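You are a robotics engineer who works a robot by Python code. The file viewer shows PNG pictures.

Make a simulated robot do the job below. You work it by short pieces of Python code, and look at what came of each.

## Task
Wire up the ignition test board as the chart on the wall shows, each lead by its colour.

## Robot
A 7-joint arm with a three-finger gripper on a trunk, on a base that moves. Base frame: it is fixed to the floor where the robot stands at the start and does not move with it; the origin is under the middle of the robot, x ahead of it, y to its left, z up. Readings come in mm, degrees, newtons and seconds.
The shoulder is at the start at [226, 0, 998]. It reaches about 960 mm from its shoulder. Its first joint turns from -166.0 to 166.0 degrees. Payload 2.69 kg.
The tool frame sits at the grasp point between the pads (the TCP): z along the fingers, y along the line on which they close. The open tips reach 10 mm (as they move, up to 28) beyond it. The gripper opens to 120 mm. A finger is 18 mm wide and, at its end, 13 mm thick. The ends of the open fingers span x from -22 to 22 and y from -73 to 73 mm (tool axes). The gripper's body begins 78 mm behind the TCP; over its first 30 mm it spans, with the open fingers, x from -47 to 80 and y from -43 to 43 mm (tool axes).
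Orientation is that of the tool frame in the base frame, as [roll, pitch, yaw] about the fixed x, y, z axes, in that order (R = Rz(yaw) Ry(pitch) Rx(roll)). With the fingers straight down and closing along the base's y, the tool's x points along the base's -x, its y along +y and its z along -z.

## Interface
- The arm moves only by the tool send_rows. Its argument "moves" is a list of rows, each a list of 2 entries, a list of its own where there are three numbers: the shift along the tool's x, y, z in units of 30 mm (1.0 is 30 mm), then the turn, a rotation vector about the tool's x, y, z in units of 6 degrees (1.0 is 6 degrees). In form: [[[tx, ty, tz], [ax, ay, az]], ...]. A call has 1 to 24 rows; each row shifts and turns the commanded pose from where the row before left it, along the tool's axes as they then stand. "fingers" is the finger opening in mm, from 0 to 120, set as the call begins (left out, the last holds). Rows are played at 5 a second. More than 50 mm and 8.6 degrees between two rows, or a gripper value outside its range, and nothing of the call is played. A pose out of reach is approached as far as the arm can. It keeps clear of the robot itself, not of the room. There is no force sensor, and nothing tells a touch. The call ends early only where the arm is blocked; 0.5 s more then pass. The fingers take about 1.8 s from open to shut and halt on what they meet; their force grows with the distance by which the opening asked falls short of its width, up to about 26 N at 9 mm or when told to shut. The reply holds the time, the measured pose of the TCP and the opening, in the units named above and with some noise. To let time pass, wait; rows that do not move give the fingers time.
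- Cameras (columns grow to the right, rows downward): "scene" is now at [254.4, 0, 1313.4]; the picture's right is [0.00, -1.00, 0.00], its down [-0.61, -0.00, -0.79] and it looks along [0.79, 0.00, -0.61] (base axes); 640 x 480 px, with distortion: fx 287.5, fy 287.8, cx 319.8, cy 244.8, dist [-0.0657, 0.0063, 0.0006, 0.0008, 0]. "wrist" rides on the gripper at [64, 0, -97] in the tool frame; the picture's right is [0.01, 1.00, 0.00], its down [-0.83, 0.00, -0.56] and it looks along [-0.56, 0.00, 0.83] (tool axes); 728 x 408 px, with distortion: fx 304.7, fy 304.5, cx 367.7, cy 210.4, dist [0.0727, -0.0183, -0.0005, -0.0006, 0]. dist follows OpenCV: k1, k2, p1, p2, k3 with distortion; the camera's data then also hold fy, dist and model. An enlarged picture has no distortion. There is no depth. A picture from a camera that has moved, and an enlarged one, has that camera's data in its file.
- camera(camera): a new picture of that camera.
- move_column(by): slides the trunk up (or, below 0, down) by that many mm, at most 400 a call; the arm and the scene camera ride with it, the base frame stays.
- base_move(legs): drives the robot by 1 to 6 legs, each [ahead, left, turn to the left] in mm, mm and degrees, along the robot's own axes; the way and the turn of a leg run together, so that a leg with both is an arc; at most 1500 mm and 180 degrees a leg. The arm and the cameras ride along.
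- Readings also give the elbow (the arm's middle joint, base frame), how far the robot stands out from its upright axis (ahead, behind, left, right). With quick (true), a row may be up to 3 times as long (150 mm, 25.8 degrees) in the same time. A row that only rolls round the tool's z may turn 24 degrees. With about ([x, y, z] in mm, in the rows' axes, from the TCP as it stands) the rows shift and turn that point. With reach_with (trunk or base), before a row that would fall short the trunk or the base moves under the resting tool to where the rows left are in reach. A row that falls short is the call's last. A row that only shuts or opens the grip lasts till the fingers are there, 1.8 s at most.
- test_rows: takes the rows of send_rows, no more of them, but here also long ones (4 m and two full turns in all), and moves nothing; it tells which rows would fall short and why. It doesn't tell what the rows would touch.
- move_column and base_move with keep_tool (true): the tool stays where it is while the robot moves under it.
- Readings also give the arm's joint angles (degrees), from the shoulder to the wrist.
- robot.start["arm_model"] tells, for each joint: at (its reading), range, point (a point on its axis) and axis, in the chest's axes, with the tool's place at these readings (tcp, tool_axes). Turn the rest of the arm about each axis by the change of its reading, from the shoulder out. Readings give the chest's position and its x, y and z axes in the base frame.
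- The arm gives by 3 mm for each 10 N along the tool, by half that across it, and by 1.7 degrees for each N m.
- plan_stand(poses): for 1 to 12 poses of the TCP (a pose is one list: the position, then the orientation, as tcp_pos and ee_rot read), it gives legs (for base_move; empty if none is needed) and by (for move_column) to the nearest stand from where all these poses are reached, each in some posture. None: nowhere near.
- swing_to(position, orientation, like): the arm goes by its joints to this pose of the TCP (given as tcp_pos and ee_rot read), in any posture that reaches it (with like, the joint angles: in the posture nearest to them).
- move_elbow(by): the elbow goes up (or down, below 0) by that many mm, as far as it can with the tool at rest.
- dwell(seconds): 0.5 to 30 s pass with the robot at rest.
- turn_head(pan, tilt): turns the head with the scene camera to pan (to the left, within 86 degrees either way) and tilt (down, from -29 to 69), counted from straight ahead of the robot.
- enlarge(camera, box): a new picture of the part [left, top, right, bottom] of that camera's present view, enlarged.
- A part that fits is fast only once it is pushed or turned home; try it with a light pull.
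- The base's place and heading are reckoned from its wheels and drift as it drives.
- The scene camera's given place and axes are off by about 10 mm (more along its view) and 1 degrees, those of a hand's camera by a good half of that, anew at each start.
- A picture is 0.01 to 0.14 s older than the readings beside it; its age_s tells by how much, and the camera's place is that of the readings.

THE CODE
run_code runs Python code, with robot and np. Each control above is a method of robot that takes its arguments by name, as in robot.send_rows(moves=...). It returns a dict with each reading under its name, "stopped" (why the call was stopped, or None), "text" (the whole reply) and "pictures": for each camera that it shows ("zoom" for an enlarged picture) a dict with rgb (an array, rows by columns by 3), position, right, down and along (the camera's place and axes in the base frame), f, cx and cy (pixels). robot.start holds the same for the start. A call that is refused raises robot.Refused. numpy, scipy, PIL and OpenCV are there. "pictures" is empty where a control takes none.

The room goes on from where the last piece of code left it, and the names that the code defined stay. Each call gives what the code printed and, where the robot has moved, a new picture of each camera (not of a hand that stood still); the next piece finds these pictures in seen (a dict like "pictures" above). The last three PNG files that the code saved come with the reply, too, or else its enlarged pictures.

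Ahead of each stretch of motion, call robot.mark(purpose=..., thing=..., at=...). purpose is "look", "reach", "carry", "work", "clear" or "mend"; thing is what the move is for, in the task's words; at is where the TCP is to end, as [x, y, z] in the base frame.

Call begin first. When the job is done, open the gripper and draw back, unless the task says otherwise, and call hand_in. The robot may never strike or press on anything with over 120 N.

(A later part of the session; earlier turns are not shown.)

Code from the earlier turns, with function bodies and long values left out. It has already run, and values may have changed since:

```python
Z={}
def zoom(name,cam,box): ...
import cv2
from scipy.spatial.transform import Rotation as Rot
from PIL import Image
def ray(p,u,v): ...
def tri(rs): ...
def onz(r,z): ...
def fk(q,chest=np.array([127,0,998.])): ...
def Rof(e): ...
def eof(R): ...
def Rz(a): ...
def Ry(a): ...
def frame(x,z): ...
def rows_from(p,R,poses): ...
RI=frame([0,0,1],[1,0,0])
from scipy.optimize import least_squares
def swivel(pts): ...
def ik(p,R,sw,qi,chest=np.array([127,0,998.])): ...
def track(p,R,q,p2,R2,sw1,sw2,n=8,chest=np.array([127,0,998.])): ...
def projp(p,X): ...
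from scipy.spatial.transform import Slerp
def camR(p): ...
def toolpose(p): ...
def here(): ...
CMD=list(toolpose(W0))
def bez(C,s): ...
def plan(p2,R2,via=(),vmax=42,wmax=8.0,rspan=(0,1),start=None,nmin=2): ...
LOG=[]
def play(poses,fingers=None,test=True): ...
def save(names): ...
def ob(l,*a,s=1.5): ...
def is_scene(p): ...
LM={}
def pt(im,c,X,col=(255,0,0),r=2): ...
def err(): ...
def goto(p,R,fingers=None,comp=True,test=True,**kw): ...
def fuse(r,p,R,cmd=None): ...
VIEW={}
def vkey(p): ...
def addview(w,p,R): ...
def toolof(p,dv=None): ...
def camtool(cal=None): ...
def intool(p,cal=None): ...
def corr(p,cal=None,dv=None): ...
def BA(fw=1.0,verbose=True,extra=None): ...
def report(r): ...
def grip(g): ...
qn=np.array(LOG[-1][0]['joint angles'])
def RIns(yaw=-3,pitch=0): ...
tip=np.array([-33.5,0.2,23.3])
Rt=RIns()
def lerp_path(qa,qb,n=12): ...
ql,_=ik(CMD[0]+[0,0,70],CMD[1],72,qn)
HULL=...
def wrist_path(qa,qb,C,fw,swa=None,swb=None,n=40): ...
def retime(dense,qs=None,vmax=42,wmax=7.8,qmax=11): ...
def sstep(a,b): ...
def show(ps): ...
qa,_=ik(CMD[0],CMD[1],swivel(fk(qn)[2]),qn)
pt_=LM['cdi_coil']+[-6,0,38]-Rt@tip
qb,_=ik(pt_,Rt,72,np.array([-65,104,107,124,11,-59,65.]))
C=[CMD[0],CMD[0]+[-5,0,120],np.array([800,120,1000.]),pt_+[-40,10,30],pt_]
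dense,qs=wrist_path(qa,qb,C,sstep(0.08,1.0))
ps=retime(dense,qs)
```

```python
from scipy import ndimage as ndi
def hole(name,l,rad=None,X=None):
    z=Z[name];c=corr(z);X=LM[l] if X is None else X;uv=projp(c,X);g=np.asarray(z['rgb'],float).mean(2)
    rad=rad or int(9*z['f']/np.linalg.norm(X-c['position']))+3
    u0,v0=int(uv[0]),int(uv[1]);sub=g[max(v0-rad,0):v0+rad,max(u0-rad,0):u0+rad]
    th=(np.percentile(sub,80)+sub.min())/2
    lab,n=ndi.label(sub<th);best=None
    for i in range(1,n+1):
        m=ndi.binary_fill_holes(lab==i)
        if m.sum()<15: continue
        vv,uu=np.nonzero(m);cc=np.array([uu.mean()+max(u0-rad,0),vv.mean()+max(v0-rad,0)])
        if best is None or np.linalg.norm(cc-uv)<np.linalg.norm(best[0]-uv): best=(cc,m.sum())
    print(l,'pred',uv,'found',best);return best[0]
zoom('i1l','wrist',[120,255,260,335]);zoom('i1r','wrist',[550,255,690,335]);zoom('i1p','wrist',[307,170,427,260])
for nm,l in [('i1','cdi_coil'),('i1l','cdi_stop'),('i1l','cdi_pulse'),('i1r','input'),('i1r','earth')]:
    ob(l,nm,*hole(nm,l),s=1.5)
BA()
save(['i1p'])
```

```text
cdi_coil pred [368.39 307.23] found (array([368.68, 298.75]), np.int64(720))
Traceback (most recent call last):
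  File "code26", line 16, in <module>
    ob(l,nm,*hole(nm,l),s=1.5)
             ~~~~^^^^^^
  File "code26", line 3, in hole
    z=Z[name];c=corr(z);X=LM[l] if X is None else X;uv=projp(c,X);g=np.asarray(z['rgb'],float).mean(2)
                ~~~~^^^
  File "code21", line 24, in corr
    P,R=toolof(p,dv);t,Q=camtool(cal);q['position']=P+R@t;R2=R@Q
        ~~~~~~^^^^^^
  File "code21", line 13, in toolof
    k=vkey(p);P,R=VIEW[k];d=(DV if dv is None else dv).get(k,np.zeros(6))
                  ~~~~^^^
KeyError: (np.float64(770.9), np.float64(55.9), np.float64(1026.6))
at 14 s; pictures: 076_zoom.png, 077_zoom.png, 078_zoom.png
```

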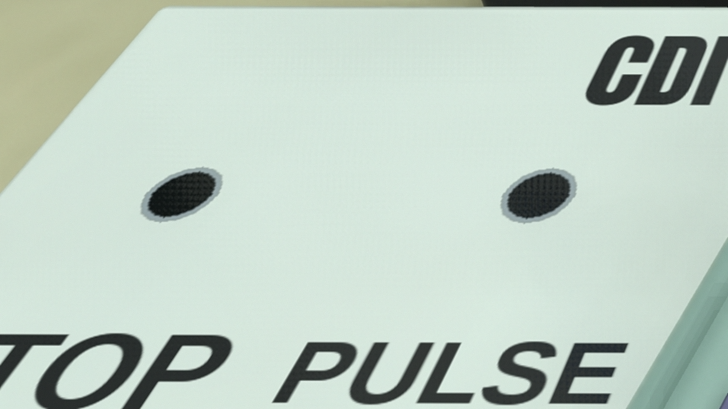

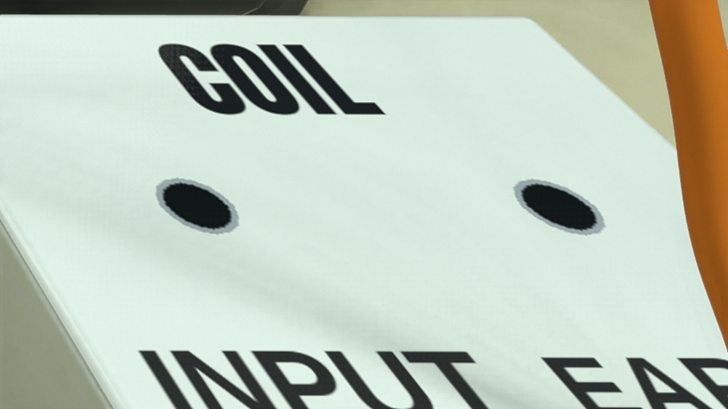

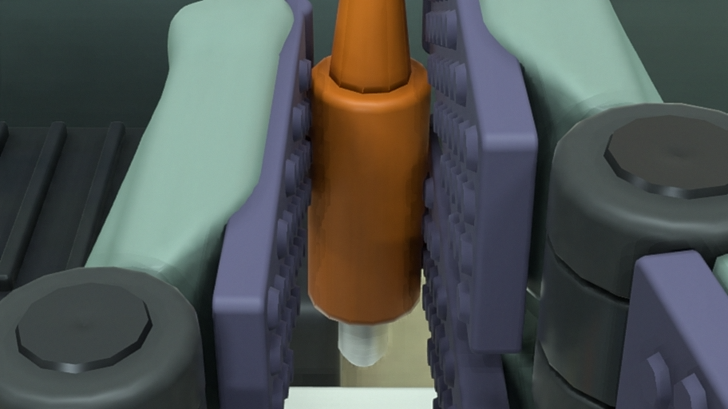

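```python
def vkey(p): return p['vk'] if 'vk' in p else tuple(np.round(p['position'],1))
CUR=[vkey(Z['i1'])]
def addview(w,p,R):
    k=vkey(w)+(len(VIEW),);VIEW[k]=[p,R];CUR[0]=k
def zoom(name,cam,box):
    r=robot.enlarge(camera=cam,box=box); Z[name]=dict(r['pictures']['zoom'])
    if cam=='wrist': Z[name]['vk']=CUR[0]
    return Z[name]
for n in ('i1l','i1r','i1p'): Z[n]=dict(Z[n]);Z[n]['vk']=CUR[0]
for nm,l in [('i1l','cdi_stop'),('i1l','cdi_pulse'),('i1r','input'),('i1r','earth')]:
    ob(l,nm,*hole(nm,l),s=2)
ob('cdiBL','i1l',161,7,s=4)
BA()
def plugmodel(tipc,d,L=26,pin=9.5):
    # rings of the plug: tipc = centre of front face, d = unit vector along the pin
    a=np.cross(d,[0.3,0.5,0.8]);a/=np.linalg.norm(a);b=np.cross(d,a);th=np.linspace(0,2*np.pi,48)
    ring=lambda s,r:tipc+d*s+r*(np.outer(np.cos(th),a)+np.outer(np.sin(th),b))
    return [ring(0,5.3),ring(-0.8,6),ring(-L+0.8,6),ring(-L,5.3),ring(-L,4),ring(pin-2.5,2.5),ring(pin-1.25,2.17),ring(pin-0.2,1)]
def overlay(name,c,curves,sc=2,col=(0,255,255)):
    im=cv2.resize(np.asarray(Z[name]['rgb']).astype(np.uint8),None,fx=sc,fy=sc,interpolation=cv2.INTER_CUBIC)
    for cu in curves:
        uv=np.array([projp(c,X) for X in cu]);cv2.polylines(im,[np.round(((uv+.5)*sc-.5)*16).astype(np.int32)],False,col,1,cv2.LINE_AA,4)
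    Image.fromarray(im).save('ov_'+name+'.png')
ct=intool(Z['i1p'])
for zz in (22,23,24,25): print(zz,[onz(ray(ct,*uv),zz) for uv in [(370,82),(364,293),(310,190),(426,190),(363,364)]])
```

```text
cdi_stop pred [192.96 208.31] found (array([181.28, 194.04]), np.int64(2109))
cdi_pulse pred [543.64 210.88] found (array([538.29, 195.11]), np.int64(2115))
input pred [186.75 220.92] found (array([196.69, 205.53]), np.int64(2172))
earth pred [544.95 222.12] found (array([558.51, 206.53]), np.int64(2168))
cost 14.7 w [-0.16 -3.69  1.01  0.48 -0.17  0.38] +- [0.41 0.65 0.68 0.14 0.12 0.14] s [-2.73  5.54  3.57 -0.45 -0.03  0.27] zt [ 8.14 25.99] [0.85 1.21]
  stopsw [ 879.03 -256.91  893.76] [1.93 1.1  1.08]
  earth [ 887.01 -111.61  893.84] [1.17 0.71 1.03]
  cdi_coil [896.39  48.32 893.75] [0.96 0.52 1.07]
  tacho [898.89  88.44 893.76] [1.31 0.71 1.07]
  cdi_pulse [900.81 128.53 893.74] [0.8  0.51 1.03]
  cdi_stop [902.81 168.1  894.06] [0.75 0.52 1.02]
  gR [ 646.36 -289.84  855.24] [1.8  1.55 1.33]
  bR [ 692.71 -292.34  855.23] [1.98 1.59 1.33]
  oR [ 780.44 -229.99  855.22] [2.27 1.38 1.33]
  boardFR [ 811.67 -308.25  866.09] [18.69 10.45 16.13]
  cdiFL [871.34 191.29 893.64] [0.67 0.65 1.06]
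  cdiBL [935.77 187.59 893.56] [1.   0.64 1.07]
  oLtip [816.96 245.77 855.48] [0.53 0.87 1.29]
  oL [815.07 223.79 855.2 ] [0.57 0.72 1.29]
  bLtip [720.63 184.73 855.06] [0.8  0.66 1.25]
  gLtip [681.74 328.5  855.05] [0.76 1.03 1.18]
  input [889.34 -71.65 893.8 ] [1.1  0.64 1.04]
  oLrel [813.22 200.78 855.27] [0.48 0.61 1.3 ]
  view [ 490.   -91.3 1152.4] [-0.07 -0.08 -0.05 -0.01  0.01 -0.  ]
  view [804.09 204.07 983.78] [ 0.16  0.47  0.07  0.03  0.   -0.01]
  view [816.26 211.58 897.2 ] [-0.71  0.25  0.14  0.01 -0.   -0.05]
  view [814.45 214.01 877.28] [ 0.11 -0.83  0.34 -0.03 -0.    0.07]
  view [869.13  50.37 963.57] [ 0.31 -0.07 -0.59  0.01 -0.   -0.01]
22 [array([ 1.67,  0.15, 22.  ]), array([-23.93,  -0.45,  22.  ]), array([-10.79,  -5.89,  22.  ]), array([-10.79,   5.82,  22.  ]), array([-33.81,  -0.57,  22.  ])]
23 [array([ 1.12,  0.15, 23.  ]), array([-24.71,  -0.45,  23.  ]), array([-11.45,  -5.94,  23.  ]), array([-11.45,   5.88,  23.  ]), array([-34.68,  -0.57,  23.  ])]
24 [array([ 0.56,  0.16, 24.  ]), array([-25.49,  -0.46,  24.  ]), array([-12.12,  -5.99,  24.  ]), array([-12.12,   5.93,  24.  ]), array([-35.54,  -0.58,  24.  ])]
25 [array([-0.  ,  0.16, 25.  ]), array([-26.27,  -0.46,  25.  ]), array([-12.78,  -6.04,  25.  ]), array([-12.78,   5.98,  25.  ]), array([-36.4 ,  -0.58,  25.  ])]
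at 14 s; pictures: none, as the robot has not moved
```

```python
def ins_pose(sock,front,d,h,yaw=-3):
    """tool pose with the plug upright and its front face h above the socket face"""
    d=np.array(d,float);d/=np.linalg.norm(d);R=RIns(yaw);w=R@d
    ax=np.cross(w,[0,0,-1]);R=Rot.from_rotvec(ax).as_matrix()@R
    return np.array(sock)+[0,0,h]-R@np.array(front),R
PF=np.array([-24.5,-0.45,22.8]);PD=np.array([-1,-0.02,0])
p2,R2=ins_pose(LM['cdi_coil'],PF,PD,9.5+4)
e=toolof(Z['i1'])[0]-CMD[0];print(e,p2)
r=play(plan(p2-0.5*e,R2,vmax=15))
def look_ins(nm,l):
    zoom(nm,'wrist',[307,190,427,280]);uv=hole(nm,l);c=corr(Z[nm]);p,R=toolof(Z[nm])
    X=onz(ray(c,*uv),LM[l][2]);t=p+R@(PF+PD*9.5)
    print('hole seen at',X,'map',LM[l],'tip',t,'hole-tip',X-t)
    overlay(nm,intool(Z[nm]),plugmodel(PF,PD/np.linalg.norm(PD)))
    return X-t
look_ins('i2','cdi_coil')
```

```text
[ 1.25  0.52 -0.19] [873.63  49.55 931.76]
t 14.8 stop None tcp [873.25  49.44 932.34] cmd-err [0.25 0.15 0.49] rot-err [ 0.09 -0.22 -0.16] gap 12.0 q [-64.3, 104.5, 109.6, 119.9, 16.1, -53.5, 58.3] elbow [408.8, 303.2, 1076.4] chest z 997.2
cdi_coil pred [360.33 300.69] found (array([357.73, 301.79]), np.int64(1939))
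hole seen at [896.22  48.62 893.75] map [896.39  48.32 893.75] tip [896.15  48.2  898.42] hole-tip [ 0.07  0.42 -4.67]
at 15 s; pictures: scene, wrist, ov_i2.png
```

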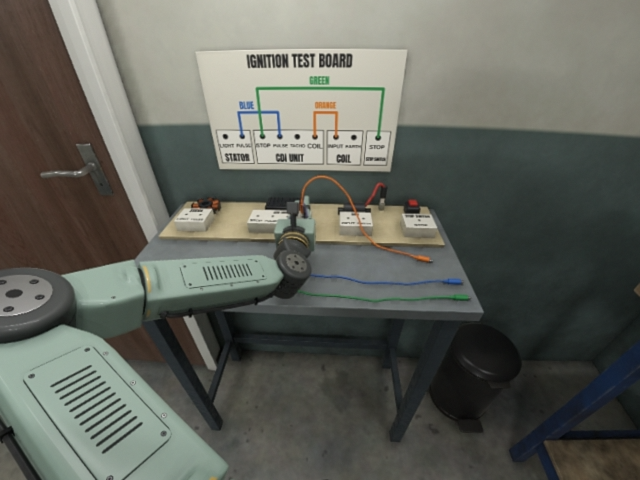

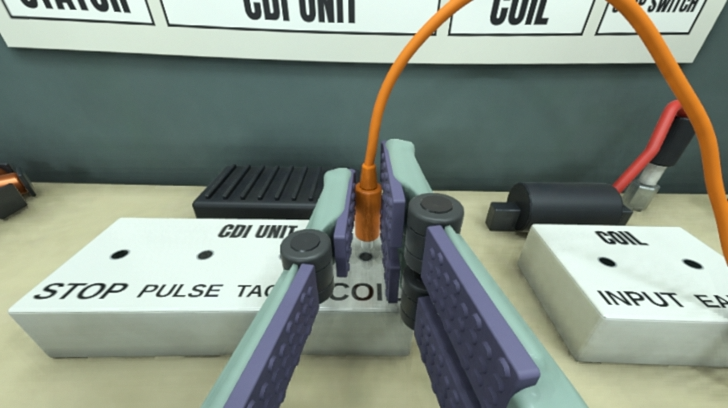

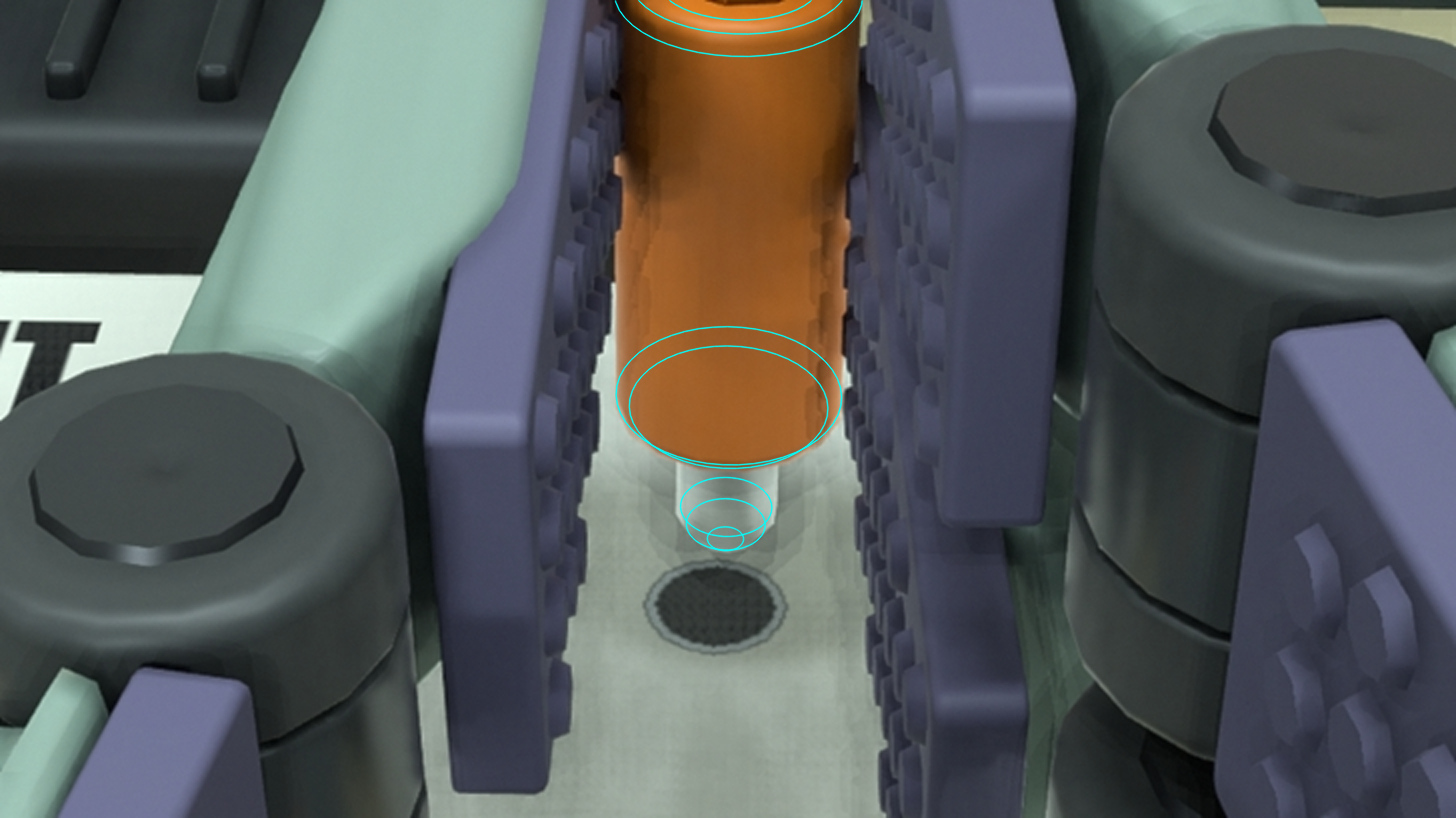

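```python
robot.mark(purpose='work',thing='push the orange plug home in CDI UNIT COIL',at=(CMD[0]+[0,0,-15]).round(0).tolist())
def line(dp,steps,fingers=None):
    p=CMD[0].copy();R=CMD[1].copy()
    return play([(p+np.array(dp,float)*s,R) for s in steps],fingers,test=False)
line([0,0.3,-16],[.25,.5,.7,.87,1])
def look_home(nm,l):
    zoom(nm,'wrist',[307,180,427,270]);p,R=toolof(Z[nm]);print('front face rel socket',p+R@PF-LM[l])
    c=intool(Z[nm]);th=np.linspace(0,2*np.pi,40);ring=(LM[l]+np.c_[6*np.cos(th),6*np.sin(th),0*th]-p)@R
    overlay(nm,c,plugmodel(PF,PD/np.linalg.norm(PD))[:5]+[ring])
look_home('i3','cdi_coil')
```

```text
t 16.1 stop None tcp [872.9   49.   922.27] cmd-err [-0.1  -0.58  6.41] rot-err [ 0.08 -0.94 -0.33] gap 12.0 q [-64.0, 102.5, 110.6, 119.3, 18.8, -54.1, 58.1] elbow [412.5, 305.7, 1062.4] chest z 997.5
front face rel socket [-0.34 -0.64  4.38]
at 16 s; pictures: scene, wrist, ov_i3.png
```

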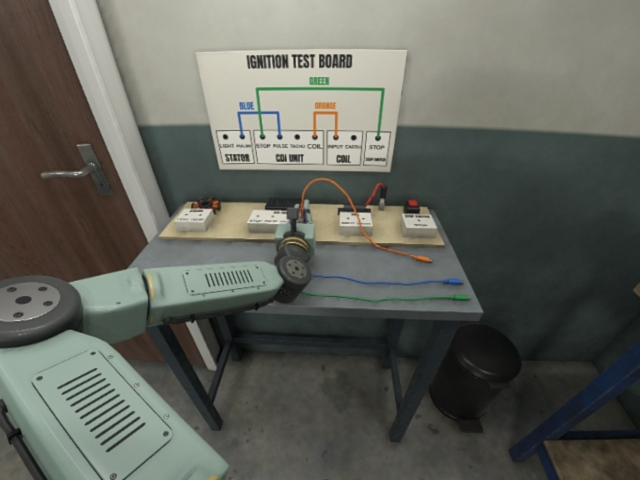

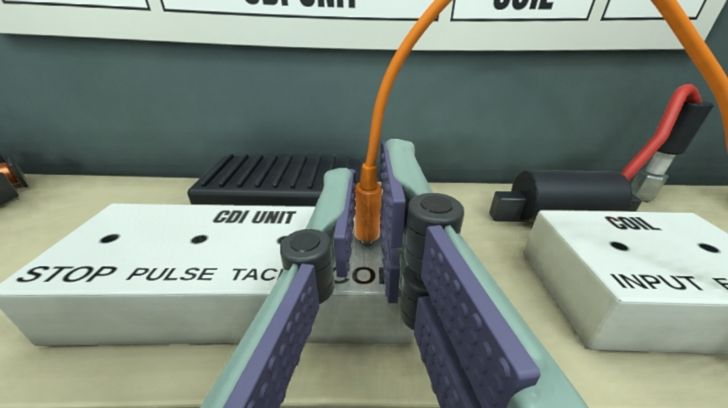

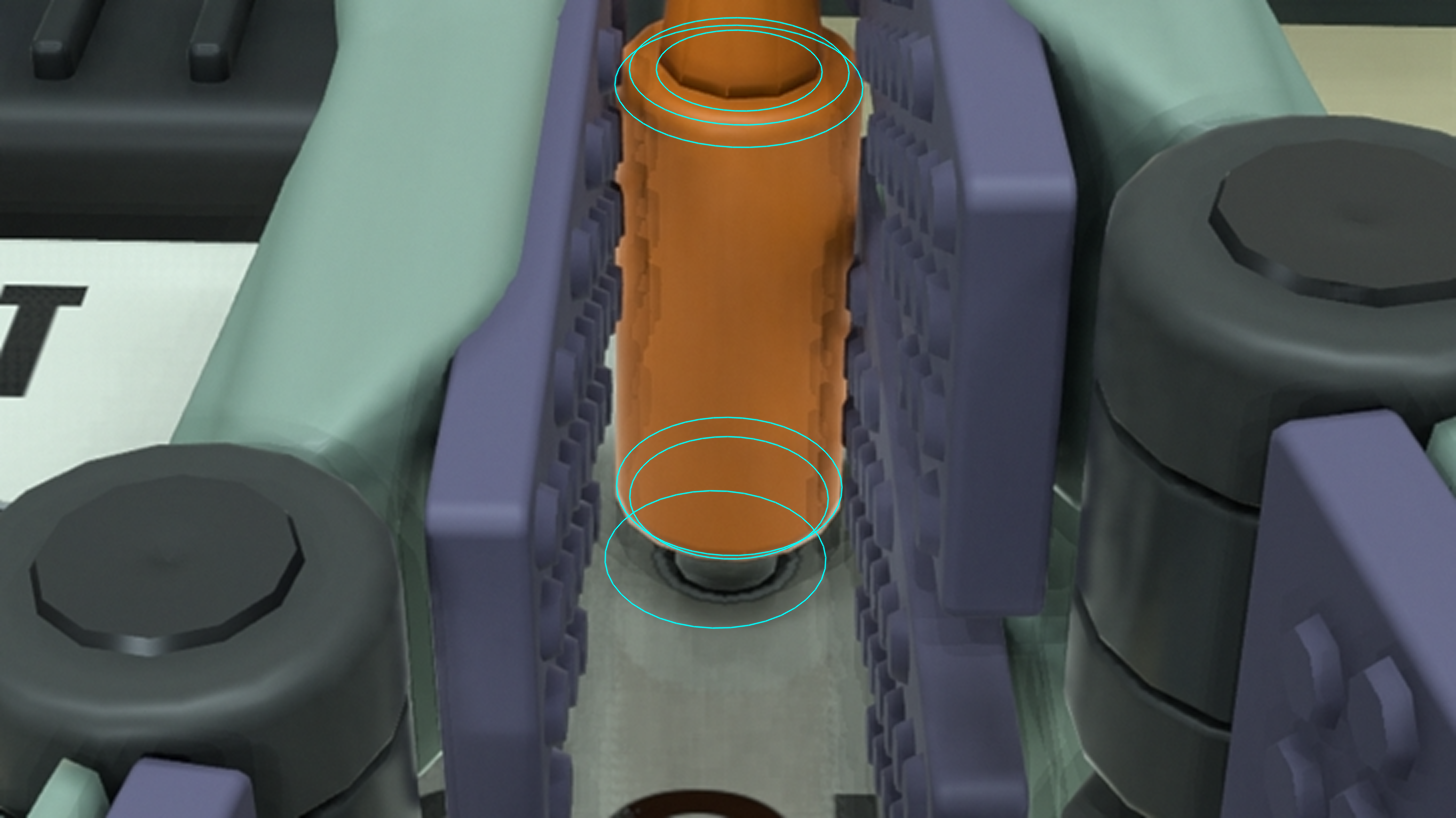

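```python
line([0,0,-5],[.35,.7,1])
look_home('i4','cdi_coil')
```

```text
t 16.9 stop None tcp [873.19  50.05 917.64] cmd-err [0.19 0.46 6.78] rot-err [ 0.01 -1.05 -0.29] gap 12.0 q [-63.9, 101.8, 111.0, 119.1, 19.5, -54.3, 58.0] elbow [411.2, 307.5, 1058.6] chest z 998.2
front face rel socket [ 0.    0.39 -0.2 ]
at 17 s; pictures: scene, wrist, ov_i4.png
```

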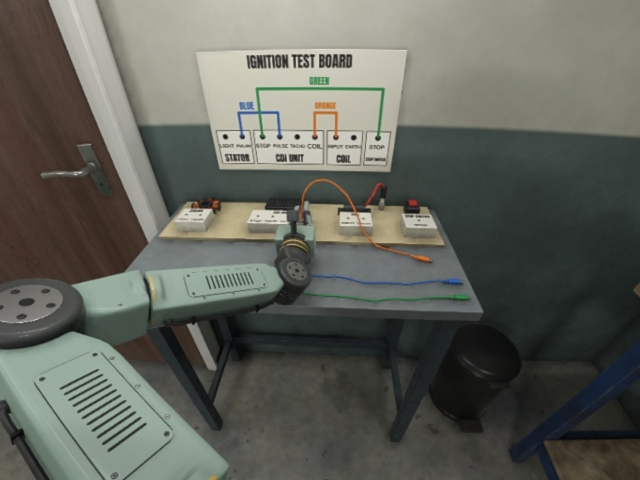

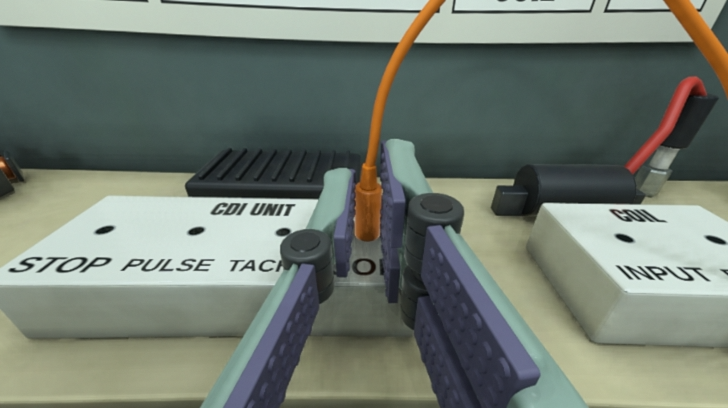

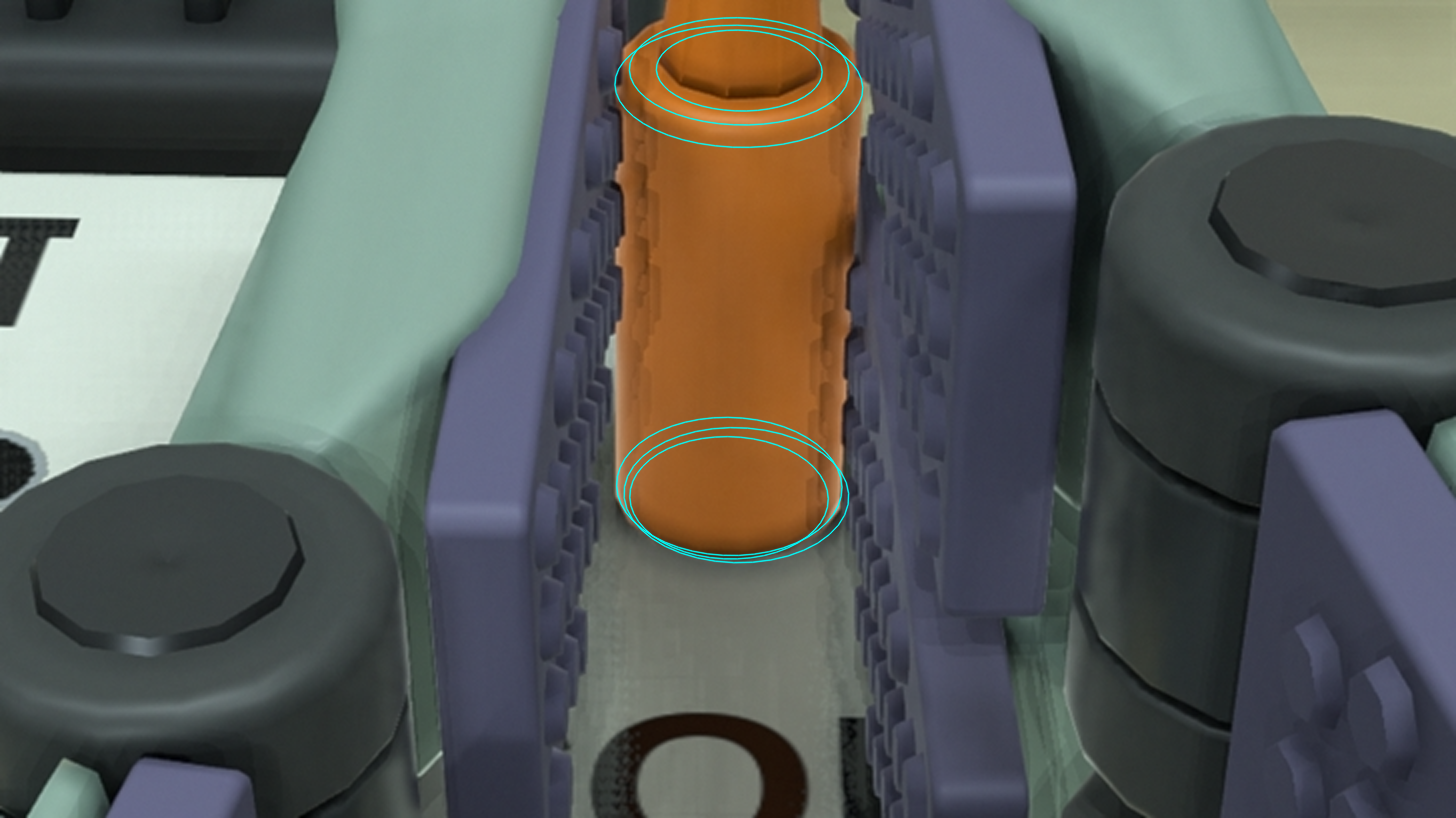

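```python
robot.mark(purpose='work',thing='light pull on the orange plug in CDI UNIT COIL',at=[873,50,919])
line([0,0,8.7],[.4,.75,1])
look_home('i5','cdi_coil')
zoom('i5s','scene',[280,160,480,310]);save(['i5s'])
```

```text
t 17.7 stop None tcp [873.62  49.9  917.67] cmd-err [ 0.62  0.31 -1.88] rot-err [ 0.01  0.01 -0.18] gap 12.0 q [-63.9, 102.8, 110.7, 119.4, 17.6, -53.8, 58.4] elbow [412.7, 305.0, 1062.6] chest z 996.4
front face rel socket [-0.02  0.29 -0.59]
at 18 s; pictures: scene, wrist, ov_i5.png, i5s.png
```

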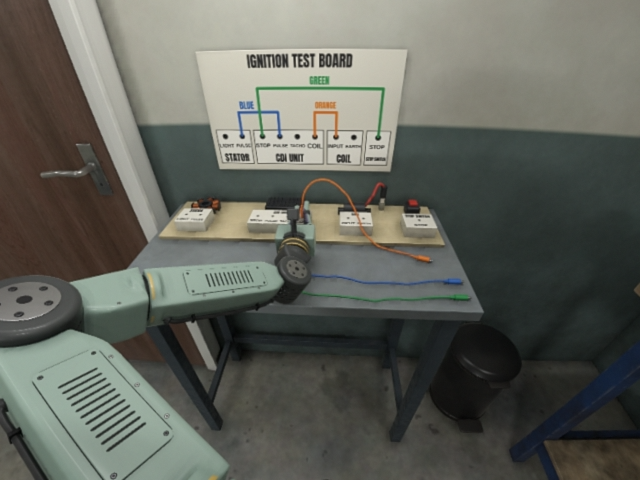

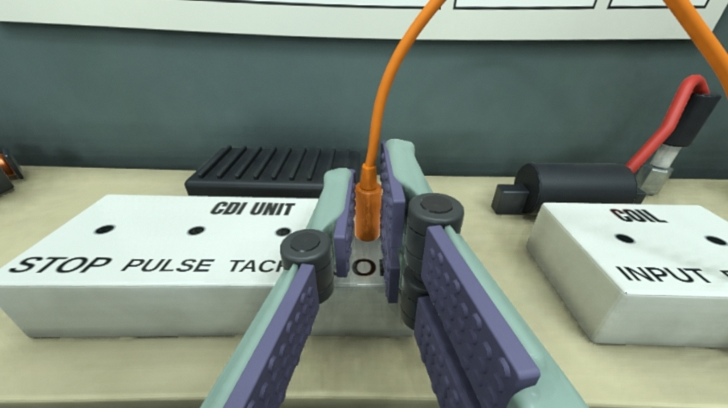

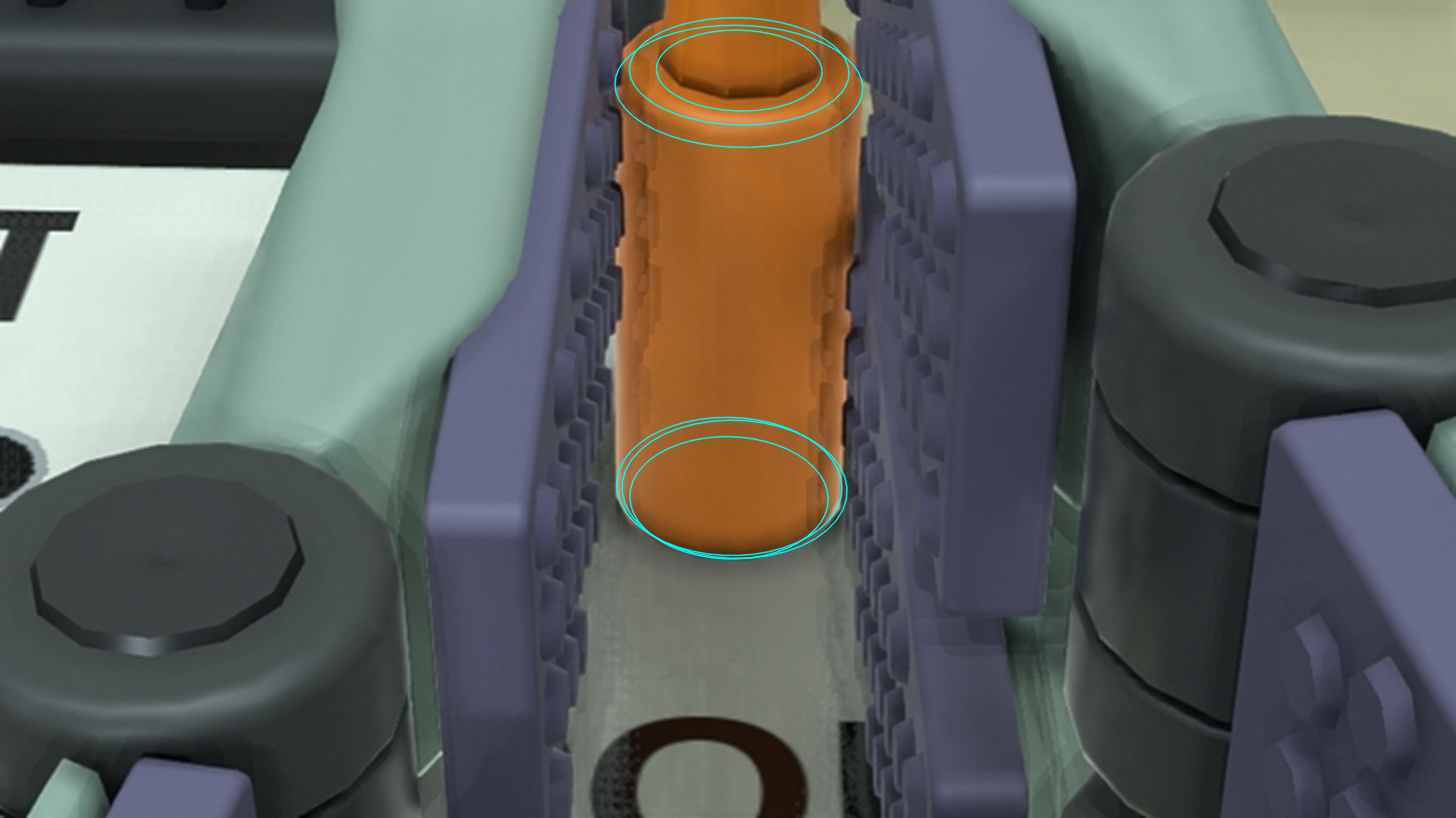

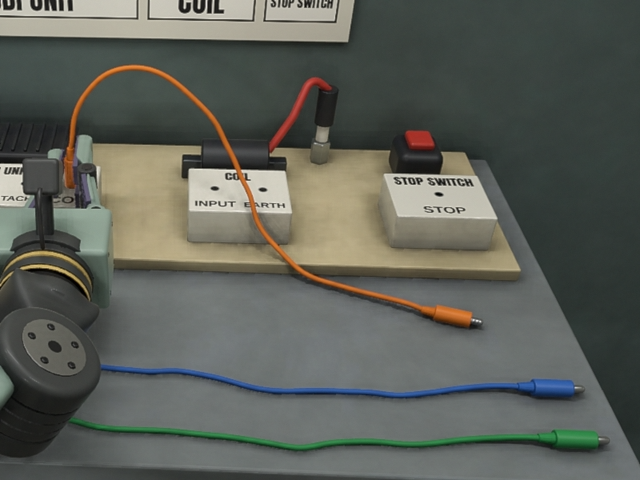

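```python
ZP=855.2
zoom('oRs','scene',[400,245,450,275]);save(['oRs'])
def colmask(rgb,col):
    h=cv2.cvtColor(np.asarray(rgb).astype(np.uint8),cv2.COLOR_RGB2HSV).astype(int);H,S,V=h[...,0],h[...,1],h[...,2]
    lo,hi={'o':(5,22),'b':(100,120),'g':(55,80)}[col]
    return (H>=lo)&(H<=hi)&(S>130)&(V>45)
def plug_from(name,col,near,z=None):
    """body of a lying plug: centre, axis (towards the pin), from the coloured blob on the table plane"""
    z=ZP if z is None else z;c=corr(Z[name]);m=colmask(Z[name]['rgb'],col)
    # top view at 0.2 mm
    g=np.arange(-45,45,0.2);X,Y=np.meshgrid(near[0]+g,near[1]+g,indexing='ij');D=np.stack([X,Y,0*X+z],-1)-c['position']
    u=c['f']*(D@c['right'])/(D@c['along'])+c['cx'];v=c['f']*(D@c['down'])/(D@c['along'])+c['cy']
    T=cv2.remap(m.astype(np.float32),u.astype(np.float32),v.astype(np.float32),cv2.INTER_LINEAR)>0.5
    T=ndi.binary_fill_holes(ndi.binary_closing(T,iterations=3))
    k=cv2.getStructuringElement(cv2.MORPH_ELLIPSE,(51,51));B=cv2.morphologyEx(T.astype(np.uint8),cv2.MORPH_OPEN,k)>0
    P=np.c_[X[B],Y[B]];m0=P.mean(0);w,V=np.linalg.eigh(np.cov(P.T));d=V[:,1]
    Q=np.c_[X[T&~B],Y[T&~B]];Q=Q[np.linalg.norm(Q-m0,axis=1)<26]
    if (Q.mean(0)-m0)@d>0: d=-d
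    s=(P-m0)@d;t=(P-m0)@[-d[1],d[0]]
    print(name,'centre',m0,'dir',d,'deg',round(np.degrees(np.arctan2(d[1],d[0])),1),'len',round(np.ptp(s),1),'wid',round(np.ptp(t),1))
    return np.r_[m0,z],np.r_[d,0]
cen,d=plug_from('oRs','o',[765,-245])
for n,col,nr in [('s1','o',[815,224]),('s2','o',[780,-230]),('h1','o',[815,224]),('h2','o',[815,224]),('h3','o',[815,224])]: plug_from(n,col,nr)
```

```text
oRs centre [ 771.92 -242.7 ] dir [-0.33 -0.94] deg -109.2 len 38.0 wid 19.5
s1 centre [815.07 221.44] dir [0.15 0.99] deg 81.4 len 40.2 wid 20.3
s2 centre [ 781.48 -227.15] dir [-0.02 -1.  ] deg -91.1 len 39.4 wid 19.8
h1 centre [815.06 223.36] dir [0.08 1.  ] deg 85.6 len 32.0 wid 11.9
h2 centre [815.14 223.48] dir [0.08 1.  ] deg 85.6 len 33.6 wid 11.8
h3 centre [815.16 223.73] dir [0.08 1.  ] deg 85.4 len 34.2 wid 11.7
at 18 s; pictures: oRs.png
```

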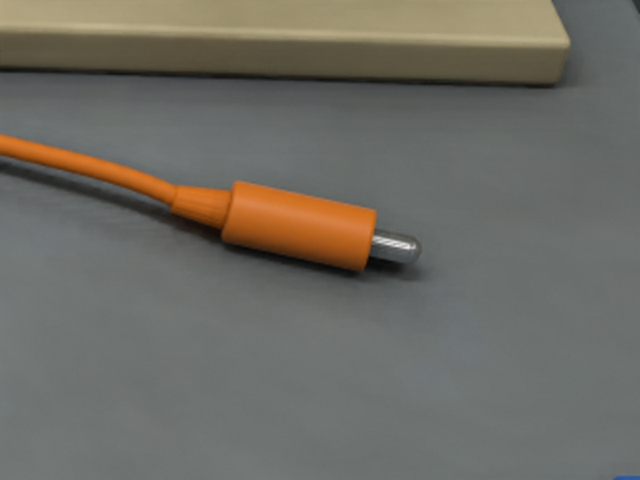

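```python
def ends(name,tail,tipuv):
    c=corr(Z[name]);a=onz(ray(c,*tail),ZP);b=onz(ray(c,*tipuv),ZP);d=(b-a)/np.linalg.norm(b-a)
    fr=(a+b)/2+d*13.3;print('len',np.linalg.norm(b-a),'front',fr,'deg',np.degrees(np.arctan2(d[1],d[0])));return fr,d
fr,d=ends('oRs',(174,199),(421,249))
def lineplan(pa,Ra,pb,n=8): return [(pa+(pb-pa)*s,Ra) for s in np.linspace(0,1,n+1)]
def curq():
    qn=np.array(LOG[-1][0]['joint angles']);return ik(CMD[0],CMD[1],swivel(fk(qn)[2]),qn)[0]
Rg=frame(-d,[0,0,-1]);hov=fr-24.5*d;hov[2]=908
qa=curq();qb,c_=ik(hov,Rg,75,np.array([-16,112,98,77,-114,-88,20.]));print(qa,qb,c_)
C=[CMD[0],CMD[0]+[-130,7,15],np.array([720,-20,990.]),np.array([740,-240,1010.]),hov]
ps=plan(hov,Rg,via=C[1:-1],rspan=(0.12,0.93));print(len(ps));show(ps)
print(robot.test_rows(moves=rows_from(*CMD,ps[:24]))['text'])
q=qa
for P,Q in ps[::2]:
    q,_=ik(P,Q,75,q);print(q.round(0))
```

```text
len 45.46722128466444 front [ 766.81 -258.14  855.2 ] deg -109.06539596973712
[-63.96 102.86 110.65 119.65  17.46 -54.11  58.54] [ -15.58  109.95   93.34   75.16 -110.12  -91.98   49.73] 4.588550195583231e-18
18
   [857.  50. 922.] z [ 1.   -0.05 -0.  ] x [0.   0.02 1.  ] low [781.  96. 874.] bodylow [781.  96. 874.]
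   [825.  47. 928.] z [ 1.   -0.05 -0.  ] x [0.   0.02 1.  ] low [750.  93. 880.] bodylow [750.  93. 880.]
   [803.  39. 935.] z [ 1.    0.   -0.08] x [0.08 0.08 0.99] low [721.  79. 891.] bodylow [721.  79. 891.]
   [786.  29. 942.] z [ 0.98  0.06 -0.18] x [0.17 0.15 0.98] low [698.  60. 904.] bodylow [698.  60. 904.]
   [772.  15. 949.] z [ 0.95  0.11 -0.28] x [0.25 0.22 0.94] low [786.  11. 910.] bodylow [679.  38. 918.]
   [761.  -1. 956.] z [ 0.91  0.16 -0.38] x [0.32 0.3  0.9 ] low [772.  -8. 916.] bodylow [664.  13. 933.]
   [753. -21. 962.] z [ 0.86  0.19 -0.47] x [0.38 0.38 0.84] low [760. -30. 922.] bodylow [654. -15. 948.]
   [747. -43. 968.] z [ 0.8   0.22 -0.57] x [0.43 0.46 0.78] low [751. -54. 928.] bodylow [647. -45. 963.]
   [743. -67. 972.] z [ 0.72  0.23 -0.65] x [0.47 0.54 0.7 ] low [742. -55. 932.] bodylow [643. -76. 978.]
   [742. -93. 975.] z [ 0.64  0.23 -0.73] x [0.49 0.61 0.62] low [736. -83. 935.] bodylow [ 643. -107.  991.]
   [ 742. -119.  976.] z [ 0.55  0.22 -0.81] x [0.5  0.68 0.53] low [ 731. -112.  936.] bodylow [ 647. -139. 1003.]
   [ 743. -145.  975.] z [ 0.45  0.2  -0.87] x [0.5  0.75 0.44] low [ 729. -142.  936.] bodylow [ 653. -169. 1012.]
   [ 746. -169.  971.] z [ 0.35  0.18 -0.92] x [0.48 0.81 0.34] low [ 728. -170.  934.] bodylow [ 661. -197. 1018.]
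   [ 750. -192.  965.] z [ 0.25  0.14 -0.96] x [0.45 0.86 0.24] low [ 729. -196.  929.] bodylow [ 673. -221. 1022.]
   [ 756. -211.  955.] z [ 0.15  0.09 -0.98] x [0.41 0.9  0.14] low [ 731. -219.  922.] bodylow [ 686. -241. 1021.]
   [ 762. -225.  942.] z [ 0.05  0.03 -1.  ] x [0.36 0.93 0.05] low [ 735. -237.  912.] bodylow [ 701. -256. 1016.]
   [ 769. -234.  923.] z [ 0.  0. -1.] x [0.33 0.95 0.  ] low [ 741. -247.  895.] bodylow [ 713. -264. 1001.]
   [ 775. -235.  908.] z [ 0.  0. -1.] x [0.33 0.95 0.  ] low [ 747. -249.  880.] bodylow [ 719. -265.  986.]
every row is in reach
[-68.  98. 107. 123.  17. -54.  66.]
[-71. 101. 103. 134.   5. -62.  69.]
[-67. 105.  93. 138. -21. -74.  70.]
[-59. 109.  83. 135. -46. -85.  66.]
[-48. 112.  79. 126. -65. -92.  61.]
[-38. 114.  79. 113. -80. -96.  56.]
[-28. 115.  82.  99. -93. -97.  52.]
[ -21.  114.   87.   85. -104.  -95.   50.]
[ -16.  111.   92.   76. -111.  -93.   49.]
at 18 s; pictures: scene, wrist
```

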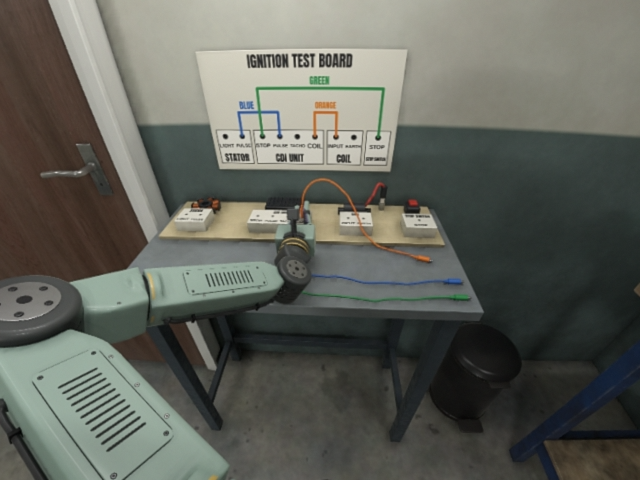

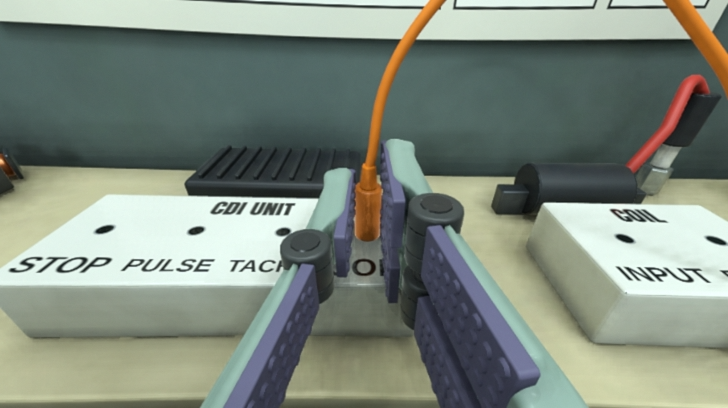

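```python
robot.mark(purpose='clear',thing='orange plug in CDI UNIT COIL',at=[825,47,928])
grip(28)
robot.mark(purpose='reach',thing='orange lead, right plug',at=[775,-235,877])
r=play(ps)
zoom('h5','wrist',[287,115,447,235]);save(['h5'])
cen,d=plug_from('h5','o',[771,-245])
```

```text
t 18.5 stop None tcp [873.    49.83 920.24] cmd-err [0.01 0.24 0.68] rot-err [-0.03  0.07 -0.16] gap 27.8 q [-64.1, 103.0, 110.5, 119.6, 17.3, -53.6, 58.4] elbow [409.5, 305.5, 1069.3] chest z 996.7
t 22.5 stop None tcp [ 775.21 -235.82  906.98] cmd-err [ 0.4  -0.83 -1.02] rot-err [ 0.22  0.09 -0.14] gap 27.8 q [-14.6, 99.4, 80.0, 74.6, -96.6, -102.3, 47.6] elbow [578.6, 55.3, 1065.2] chest z 999.5
h5 centre [ 769.26 -245.07] dir [-0.35 -0.94] deg -110.6 len 32.8 wid 11.9
at 23 s; pictures: scene, wrist, h5.png
```

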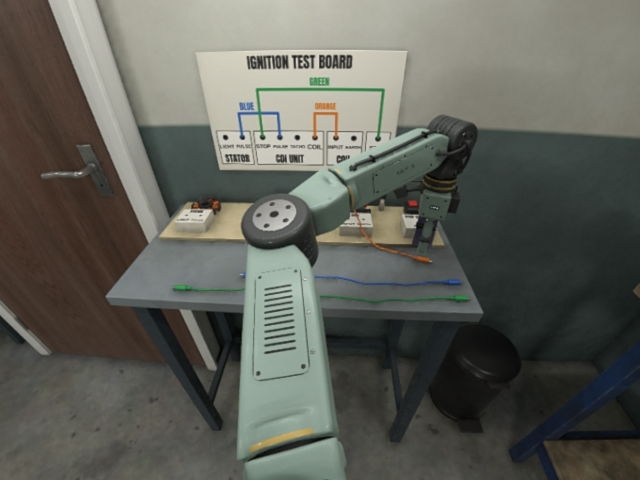

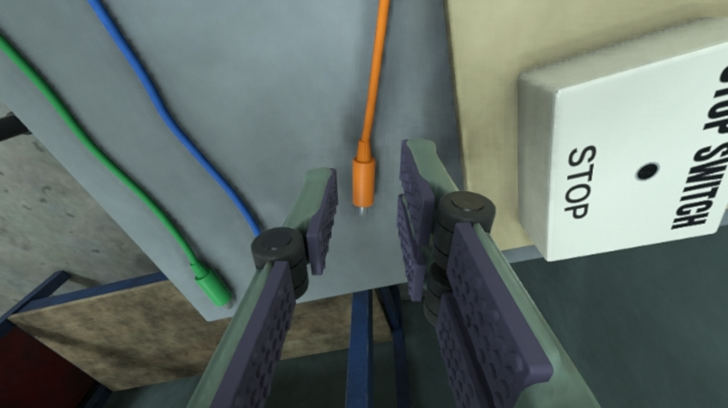

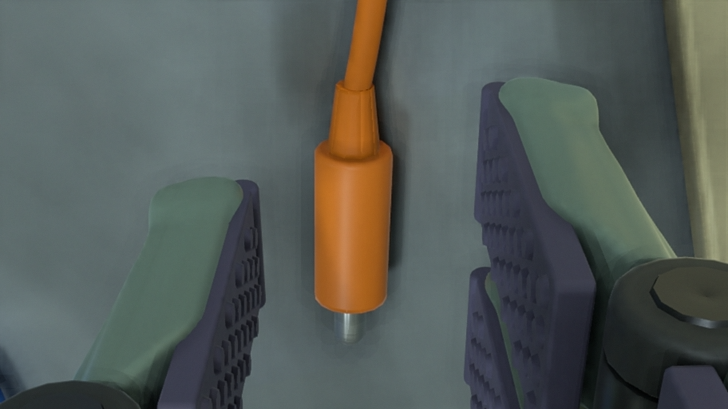

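```python
zoom('h5r','wrist',[590,130,710,210]);ob('stopsw','h5r',*hole('h5r','stopsw'),s=2.5)
def descend(cen,d,z=875.8):
    e=LOG[-1][1]-CMD[0];g=cen-11.5*d-0.6*e;g[2]=z
    return play(plan(g,frame(-d,[0,0,-1]),via=[[g[0],g[1],CMD[0][2]-12]],vmax=14))
descend(cen,d)
zoom('h6','wrist',[287,150,447,260]);p,R=toolof(Z['h6'])
c2,d2=plug_from('h6','o',cen);print('front in tool',R.T@(c2+13*d2-p),'dir',R.T@d2)
save(['h6'])
```

```text
stopsw pred [367.79 203.52] found (array([354.8 , 214.03]), np.int64(5738))
t 23.6 stop None tcp [ 772.88 -234.05  876.66] cmd-err [-0.19 -0.24  0.86] rot-err [ 0.08 -0.03 -0.04] gap 27.8 q [-16.0, 97.2, 81.8, 77.6, -95.3, -99.6, 48.0] elbow [579.7, 62.8, 1053.2] chest z 999.8
h6 centre [ 768.27 -244.65] dir [-0.36 -0.93] deg -110.9 len 34.0 wid 11.6
front in tool [-24.58  -0.65  21.42] dir [-1.   -0.01 -0.  ]
at 24 s; pictures: scene, wrist, h6.png
```

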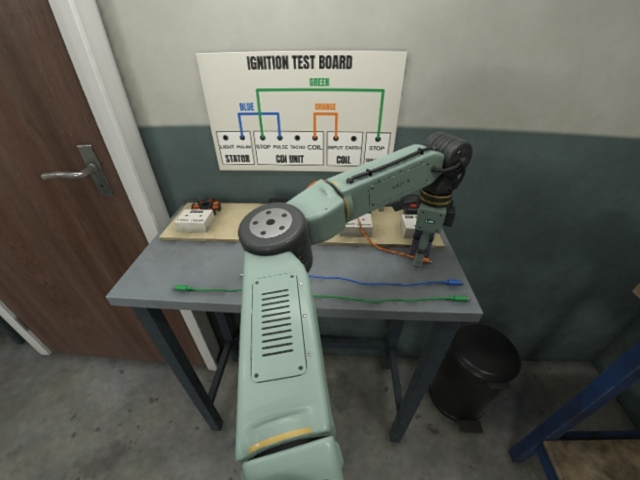

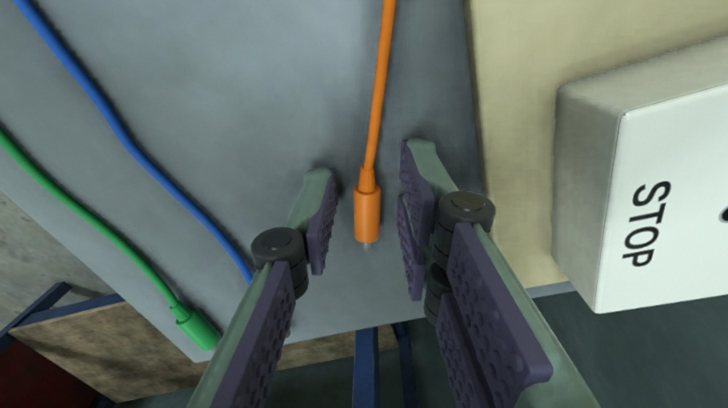

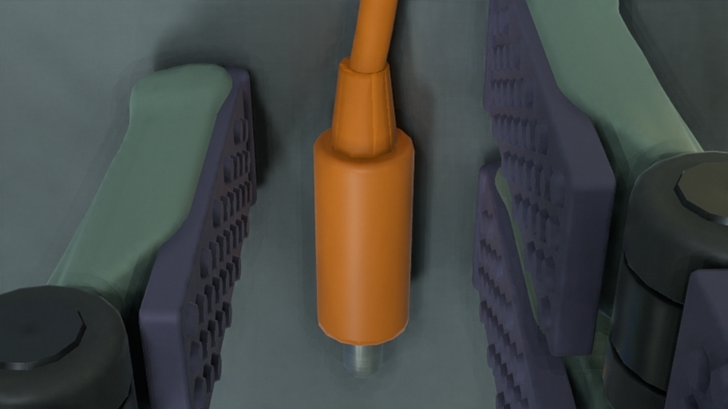

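```python
r=grip(0)
assert 10.5<r['finger_gap']<13.5
PF=np.array([-24.9,-0.45,22.3])
p2,R2=ins_pose(LM['input'],PF,PD,9.5+30)
C=[CMD[0]+[0,0,110],np.array([790,-190,1010.]),p2+[-35,-25,35]]
ps=plan(p2,R2,via=C,rspan=(0.05,0.85),vmax=32);print(len(ps));show(ps[::2])
robot.mark(purpose='carry',thing='orange lead, right plug to COIL INPUT',at=(p2-[0,0,39.5]).round(0).tolist())
r=play(ps)
zoom('j1s','scene',[240,140,440,290]);save(['j1s'])
```

```text
t 24.6 stop None tcp [ 772.58 -233.44  876.25] cmd-err [-0.49  0.37  0.45] rot-err [ 0.05 -0.   -0.02] gap 12.0 q [-16.0, 97.1, 81.8, 77.6, -95.2, -99.5, 48.0] elbow [579.0, 64.4, 1051.7] chest z 999.6
18
   [ 773. -234.  888.] z [-0. -0. -1.] x [0.35 0.94 0.  ] low [ 745. -246.  860.] bodylow [ 716. -262.  966.]
   [ 775. -229.  926.] z [ 0.15  0.09 -0.99] x [0.43 0.89 0.14] low [ 750. -236.  893.] bodylow [ 705. -258.  992.]
   [ 779. -218.  955.] z [ 0.35  0.17 -0.92] x [0.5  0.8  0.34] low [ 761. -218.  917.] bodylow [ 695. -244. 1003.]
   [ 787. -202.  975.] z [ 0.54  0.22 -0.81] x [0.51 0.68 0.53] low [ 776. -195.  935.] bodylow [ 692. -220. 1002.]
   [ 796. -180.  986.] z [ 0.72  0.22 -0.66] x [0.48 0.53 0.7 ] low [ 795. -168.  946.] bodylow [ 696. -188.  993.]
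   [ 808. -156.  990.] z [ 0.85  0.19 -0.48] x [0.39 0.38 0.84] low [ 815. -164.  951.] bodylow [ 709. -149.  978.]
   [ 822. -130.  988.] z [ 0.95  0.12 -0.29] x [0.26 0.23 0.94] low [ 835. -135.  950.] bodylow [ 729. -108.  959.]
   [ 838. -105.  981.] z [ 1.    0.01 -0.09] x [0.09 0.08 0.99] low [755. -66. 939.] bodylow [755. -66. 939.]
   [860. -77. 965.] z [ 1.   -0.05 -0.  ] x [0.   0.02 1.  ] low [784. -31. 917.] bodylow [784. -31. 917.]
t 28.6 stop None tcp [867.44 -69.11 958.13] cmd-err [ 0.38  1.33 -0.08] rot-err [ 0.16  0.01 -0.03] gap 12.0 q [-49.9, 104.6, 105.1, 121.8, 3.8, -67.6, 66.9] elbow [478.2, 246.1, 1079.3] chest z 998.8
at 29 s; pictures: scene, wrist, j1s.png
```

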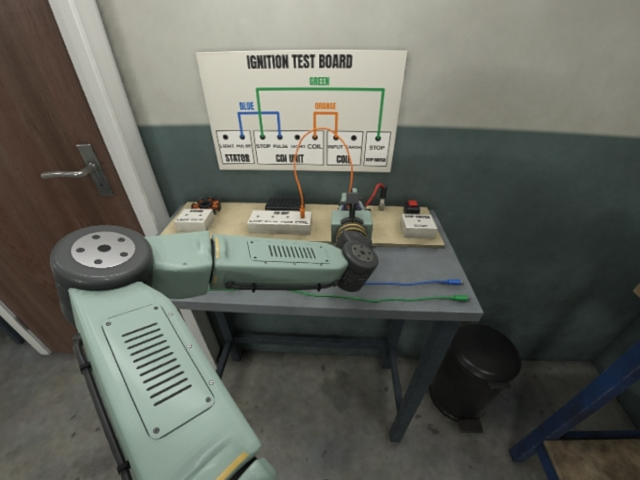

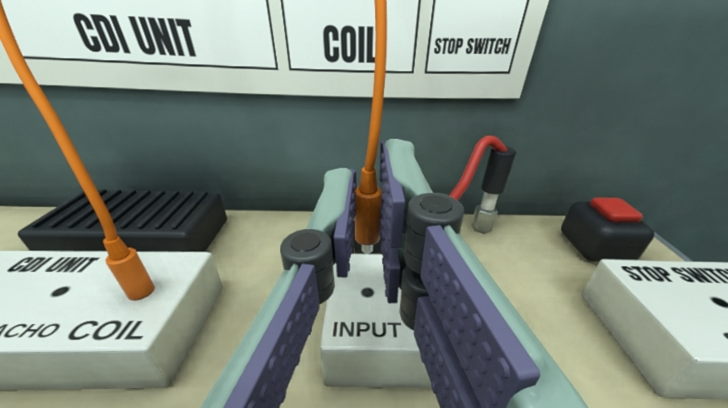

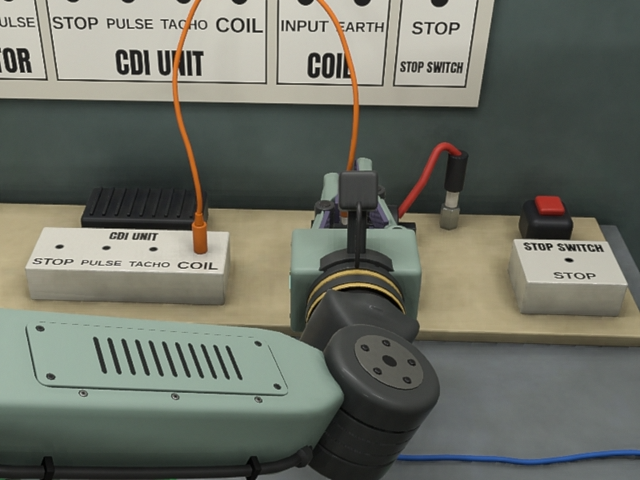

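```python
def held(nm,col,zt):
    z=zoom(nm,'wrist',[307,160,427,262]);c=intool(z);m=colmask(z['rgb'],col);m[:, :290]=False;m[:,445:]=False
    m=ndi.binary_opening(m,iterations=2);lab,n=ndi.label(m);m=ndi.binary_fill_holes(lab==np.argmax(ndi.sum(m,lab,range(1,n+1)))+1)
    vs=np.nonzero(m.any(1))[0];vb=vs.max()
    mid=lambda v:(np.nonzero(m[v])[0][[0,-1]].mean())
    ub=np.mean([mid(v) for v in range(vb-22,vb-4)])
    F=onz(ray(c,ub,vb+0.5),zt-5.3)
    F=np.array([F[0],onz(ray(c,ub,vb-25),zt)[1],zt])
    vr=int(projp(c,F+[31,0,0])[1]);ur=np.mean([mid(v) for v in range(vr-8,vr+8)]);T=onz(ray(c,ur,vr),zt)
    D=(F-T)/np.linalg.norm(F-T);print('held front',F,'dir',D*100)
    overlay(nm,c,plugmodel(F,D));return F,D
PF,PD=held('j1p','o',22.0)
zoom('j1','wrist',[307,240,427,330]);uv=hole('j1','input');ob('input','j1',*uv,s=2)
zoom('j1l','wrist',[20,250,160,330]);ob('tacho','j1l',*hole('j1l','tacho'),s=3)
print(onz(ray(corr(Z['j1']),*uv),LM['input'][2]),LM['input'])
```

```text
held front [-25.88  -0.42  22.  ] dir [-99.99  -1.48   0.  ]
input pred [370.2 239.5] found (array([365.66, 239.53]), np.int64(1828))
tacho pred [232.85 205.67] found (array([220.43, 207.27]), np.int64(2427))
[889.35 -71.1  893.8 ] [889.34 -71.65 893.8 ]
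at 29 s; pictures: ov_j1p.png
```

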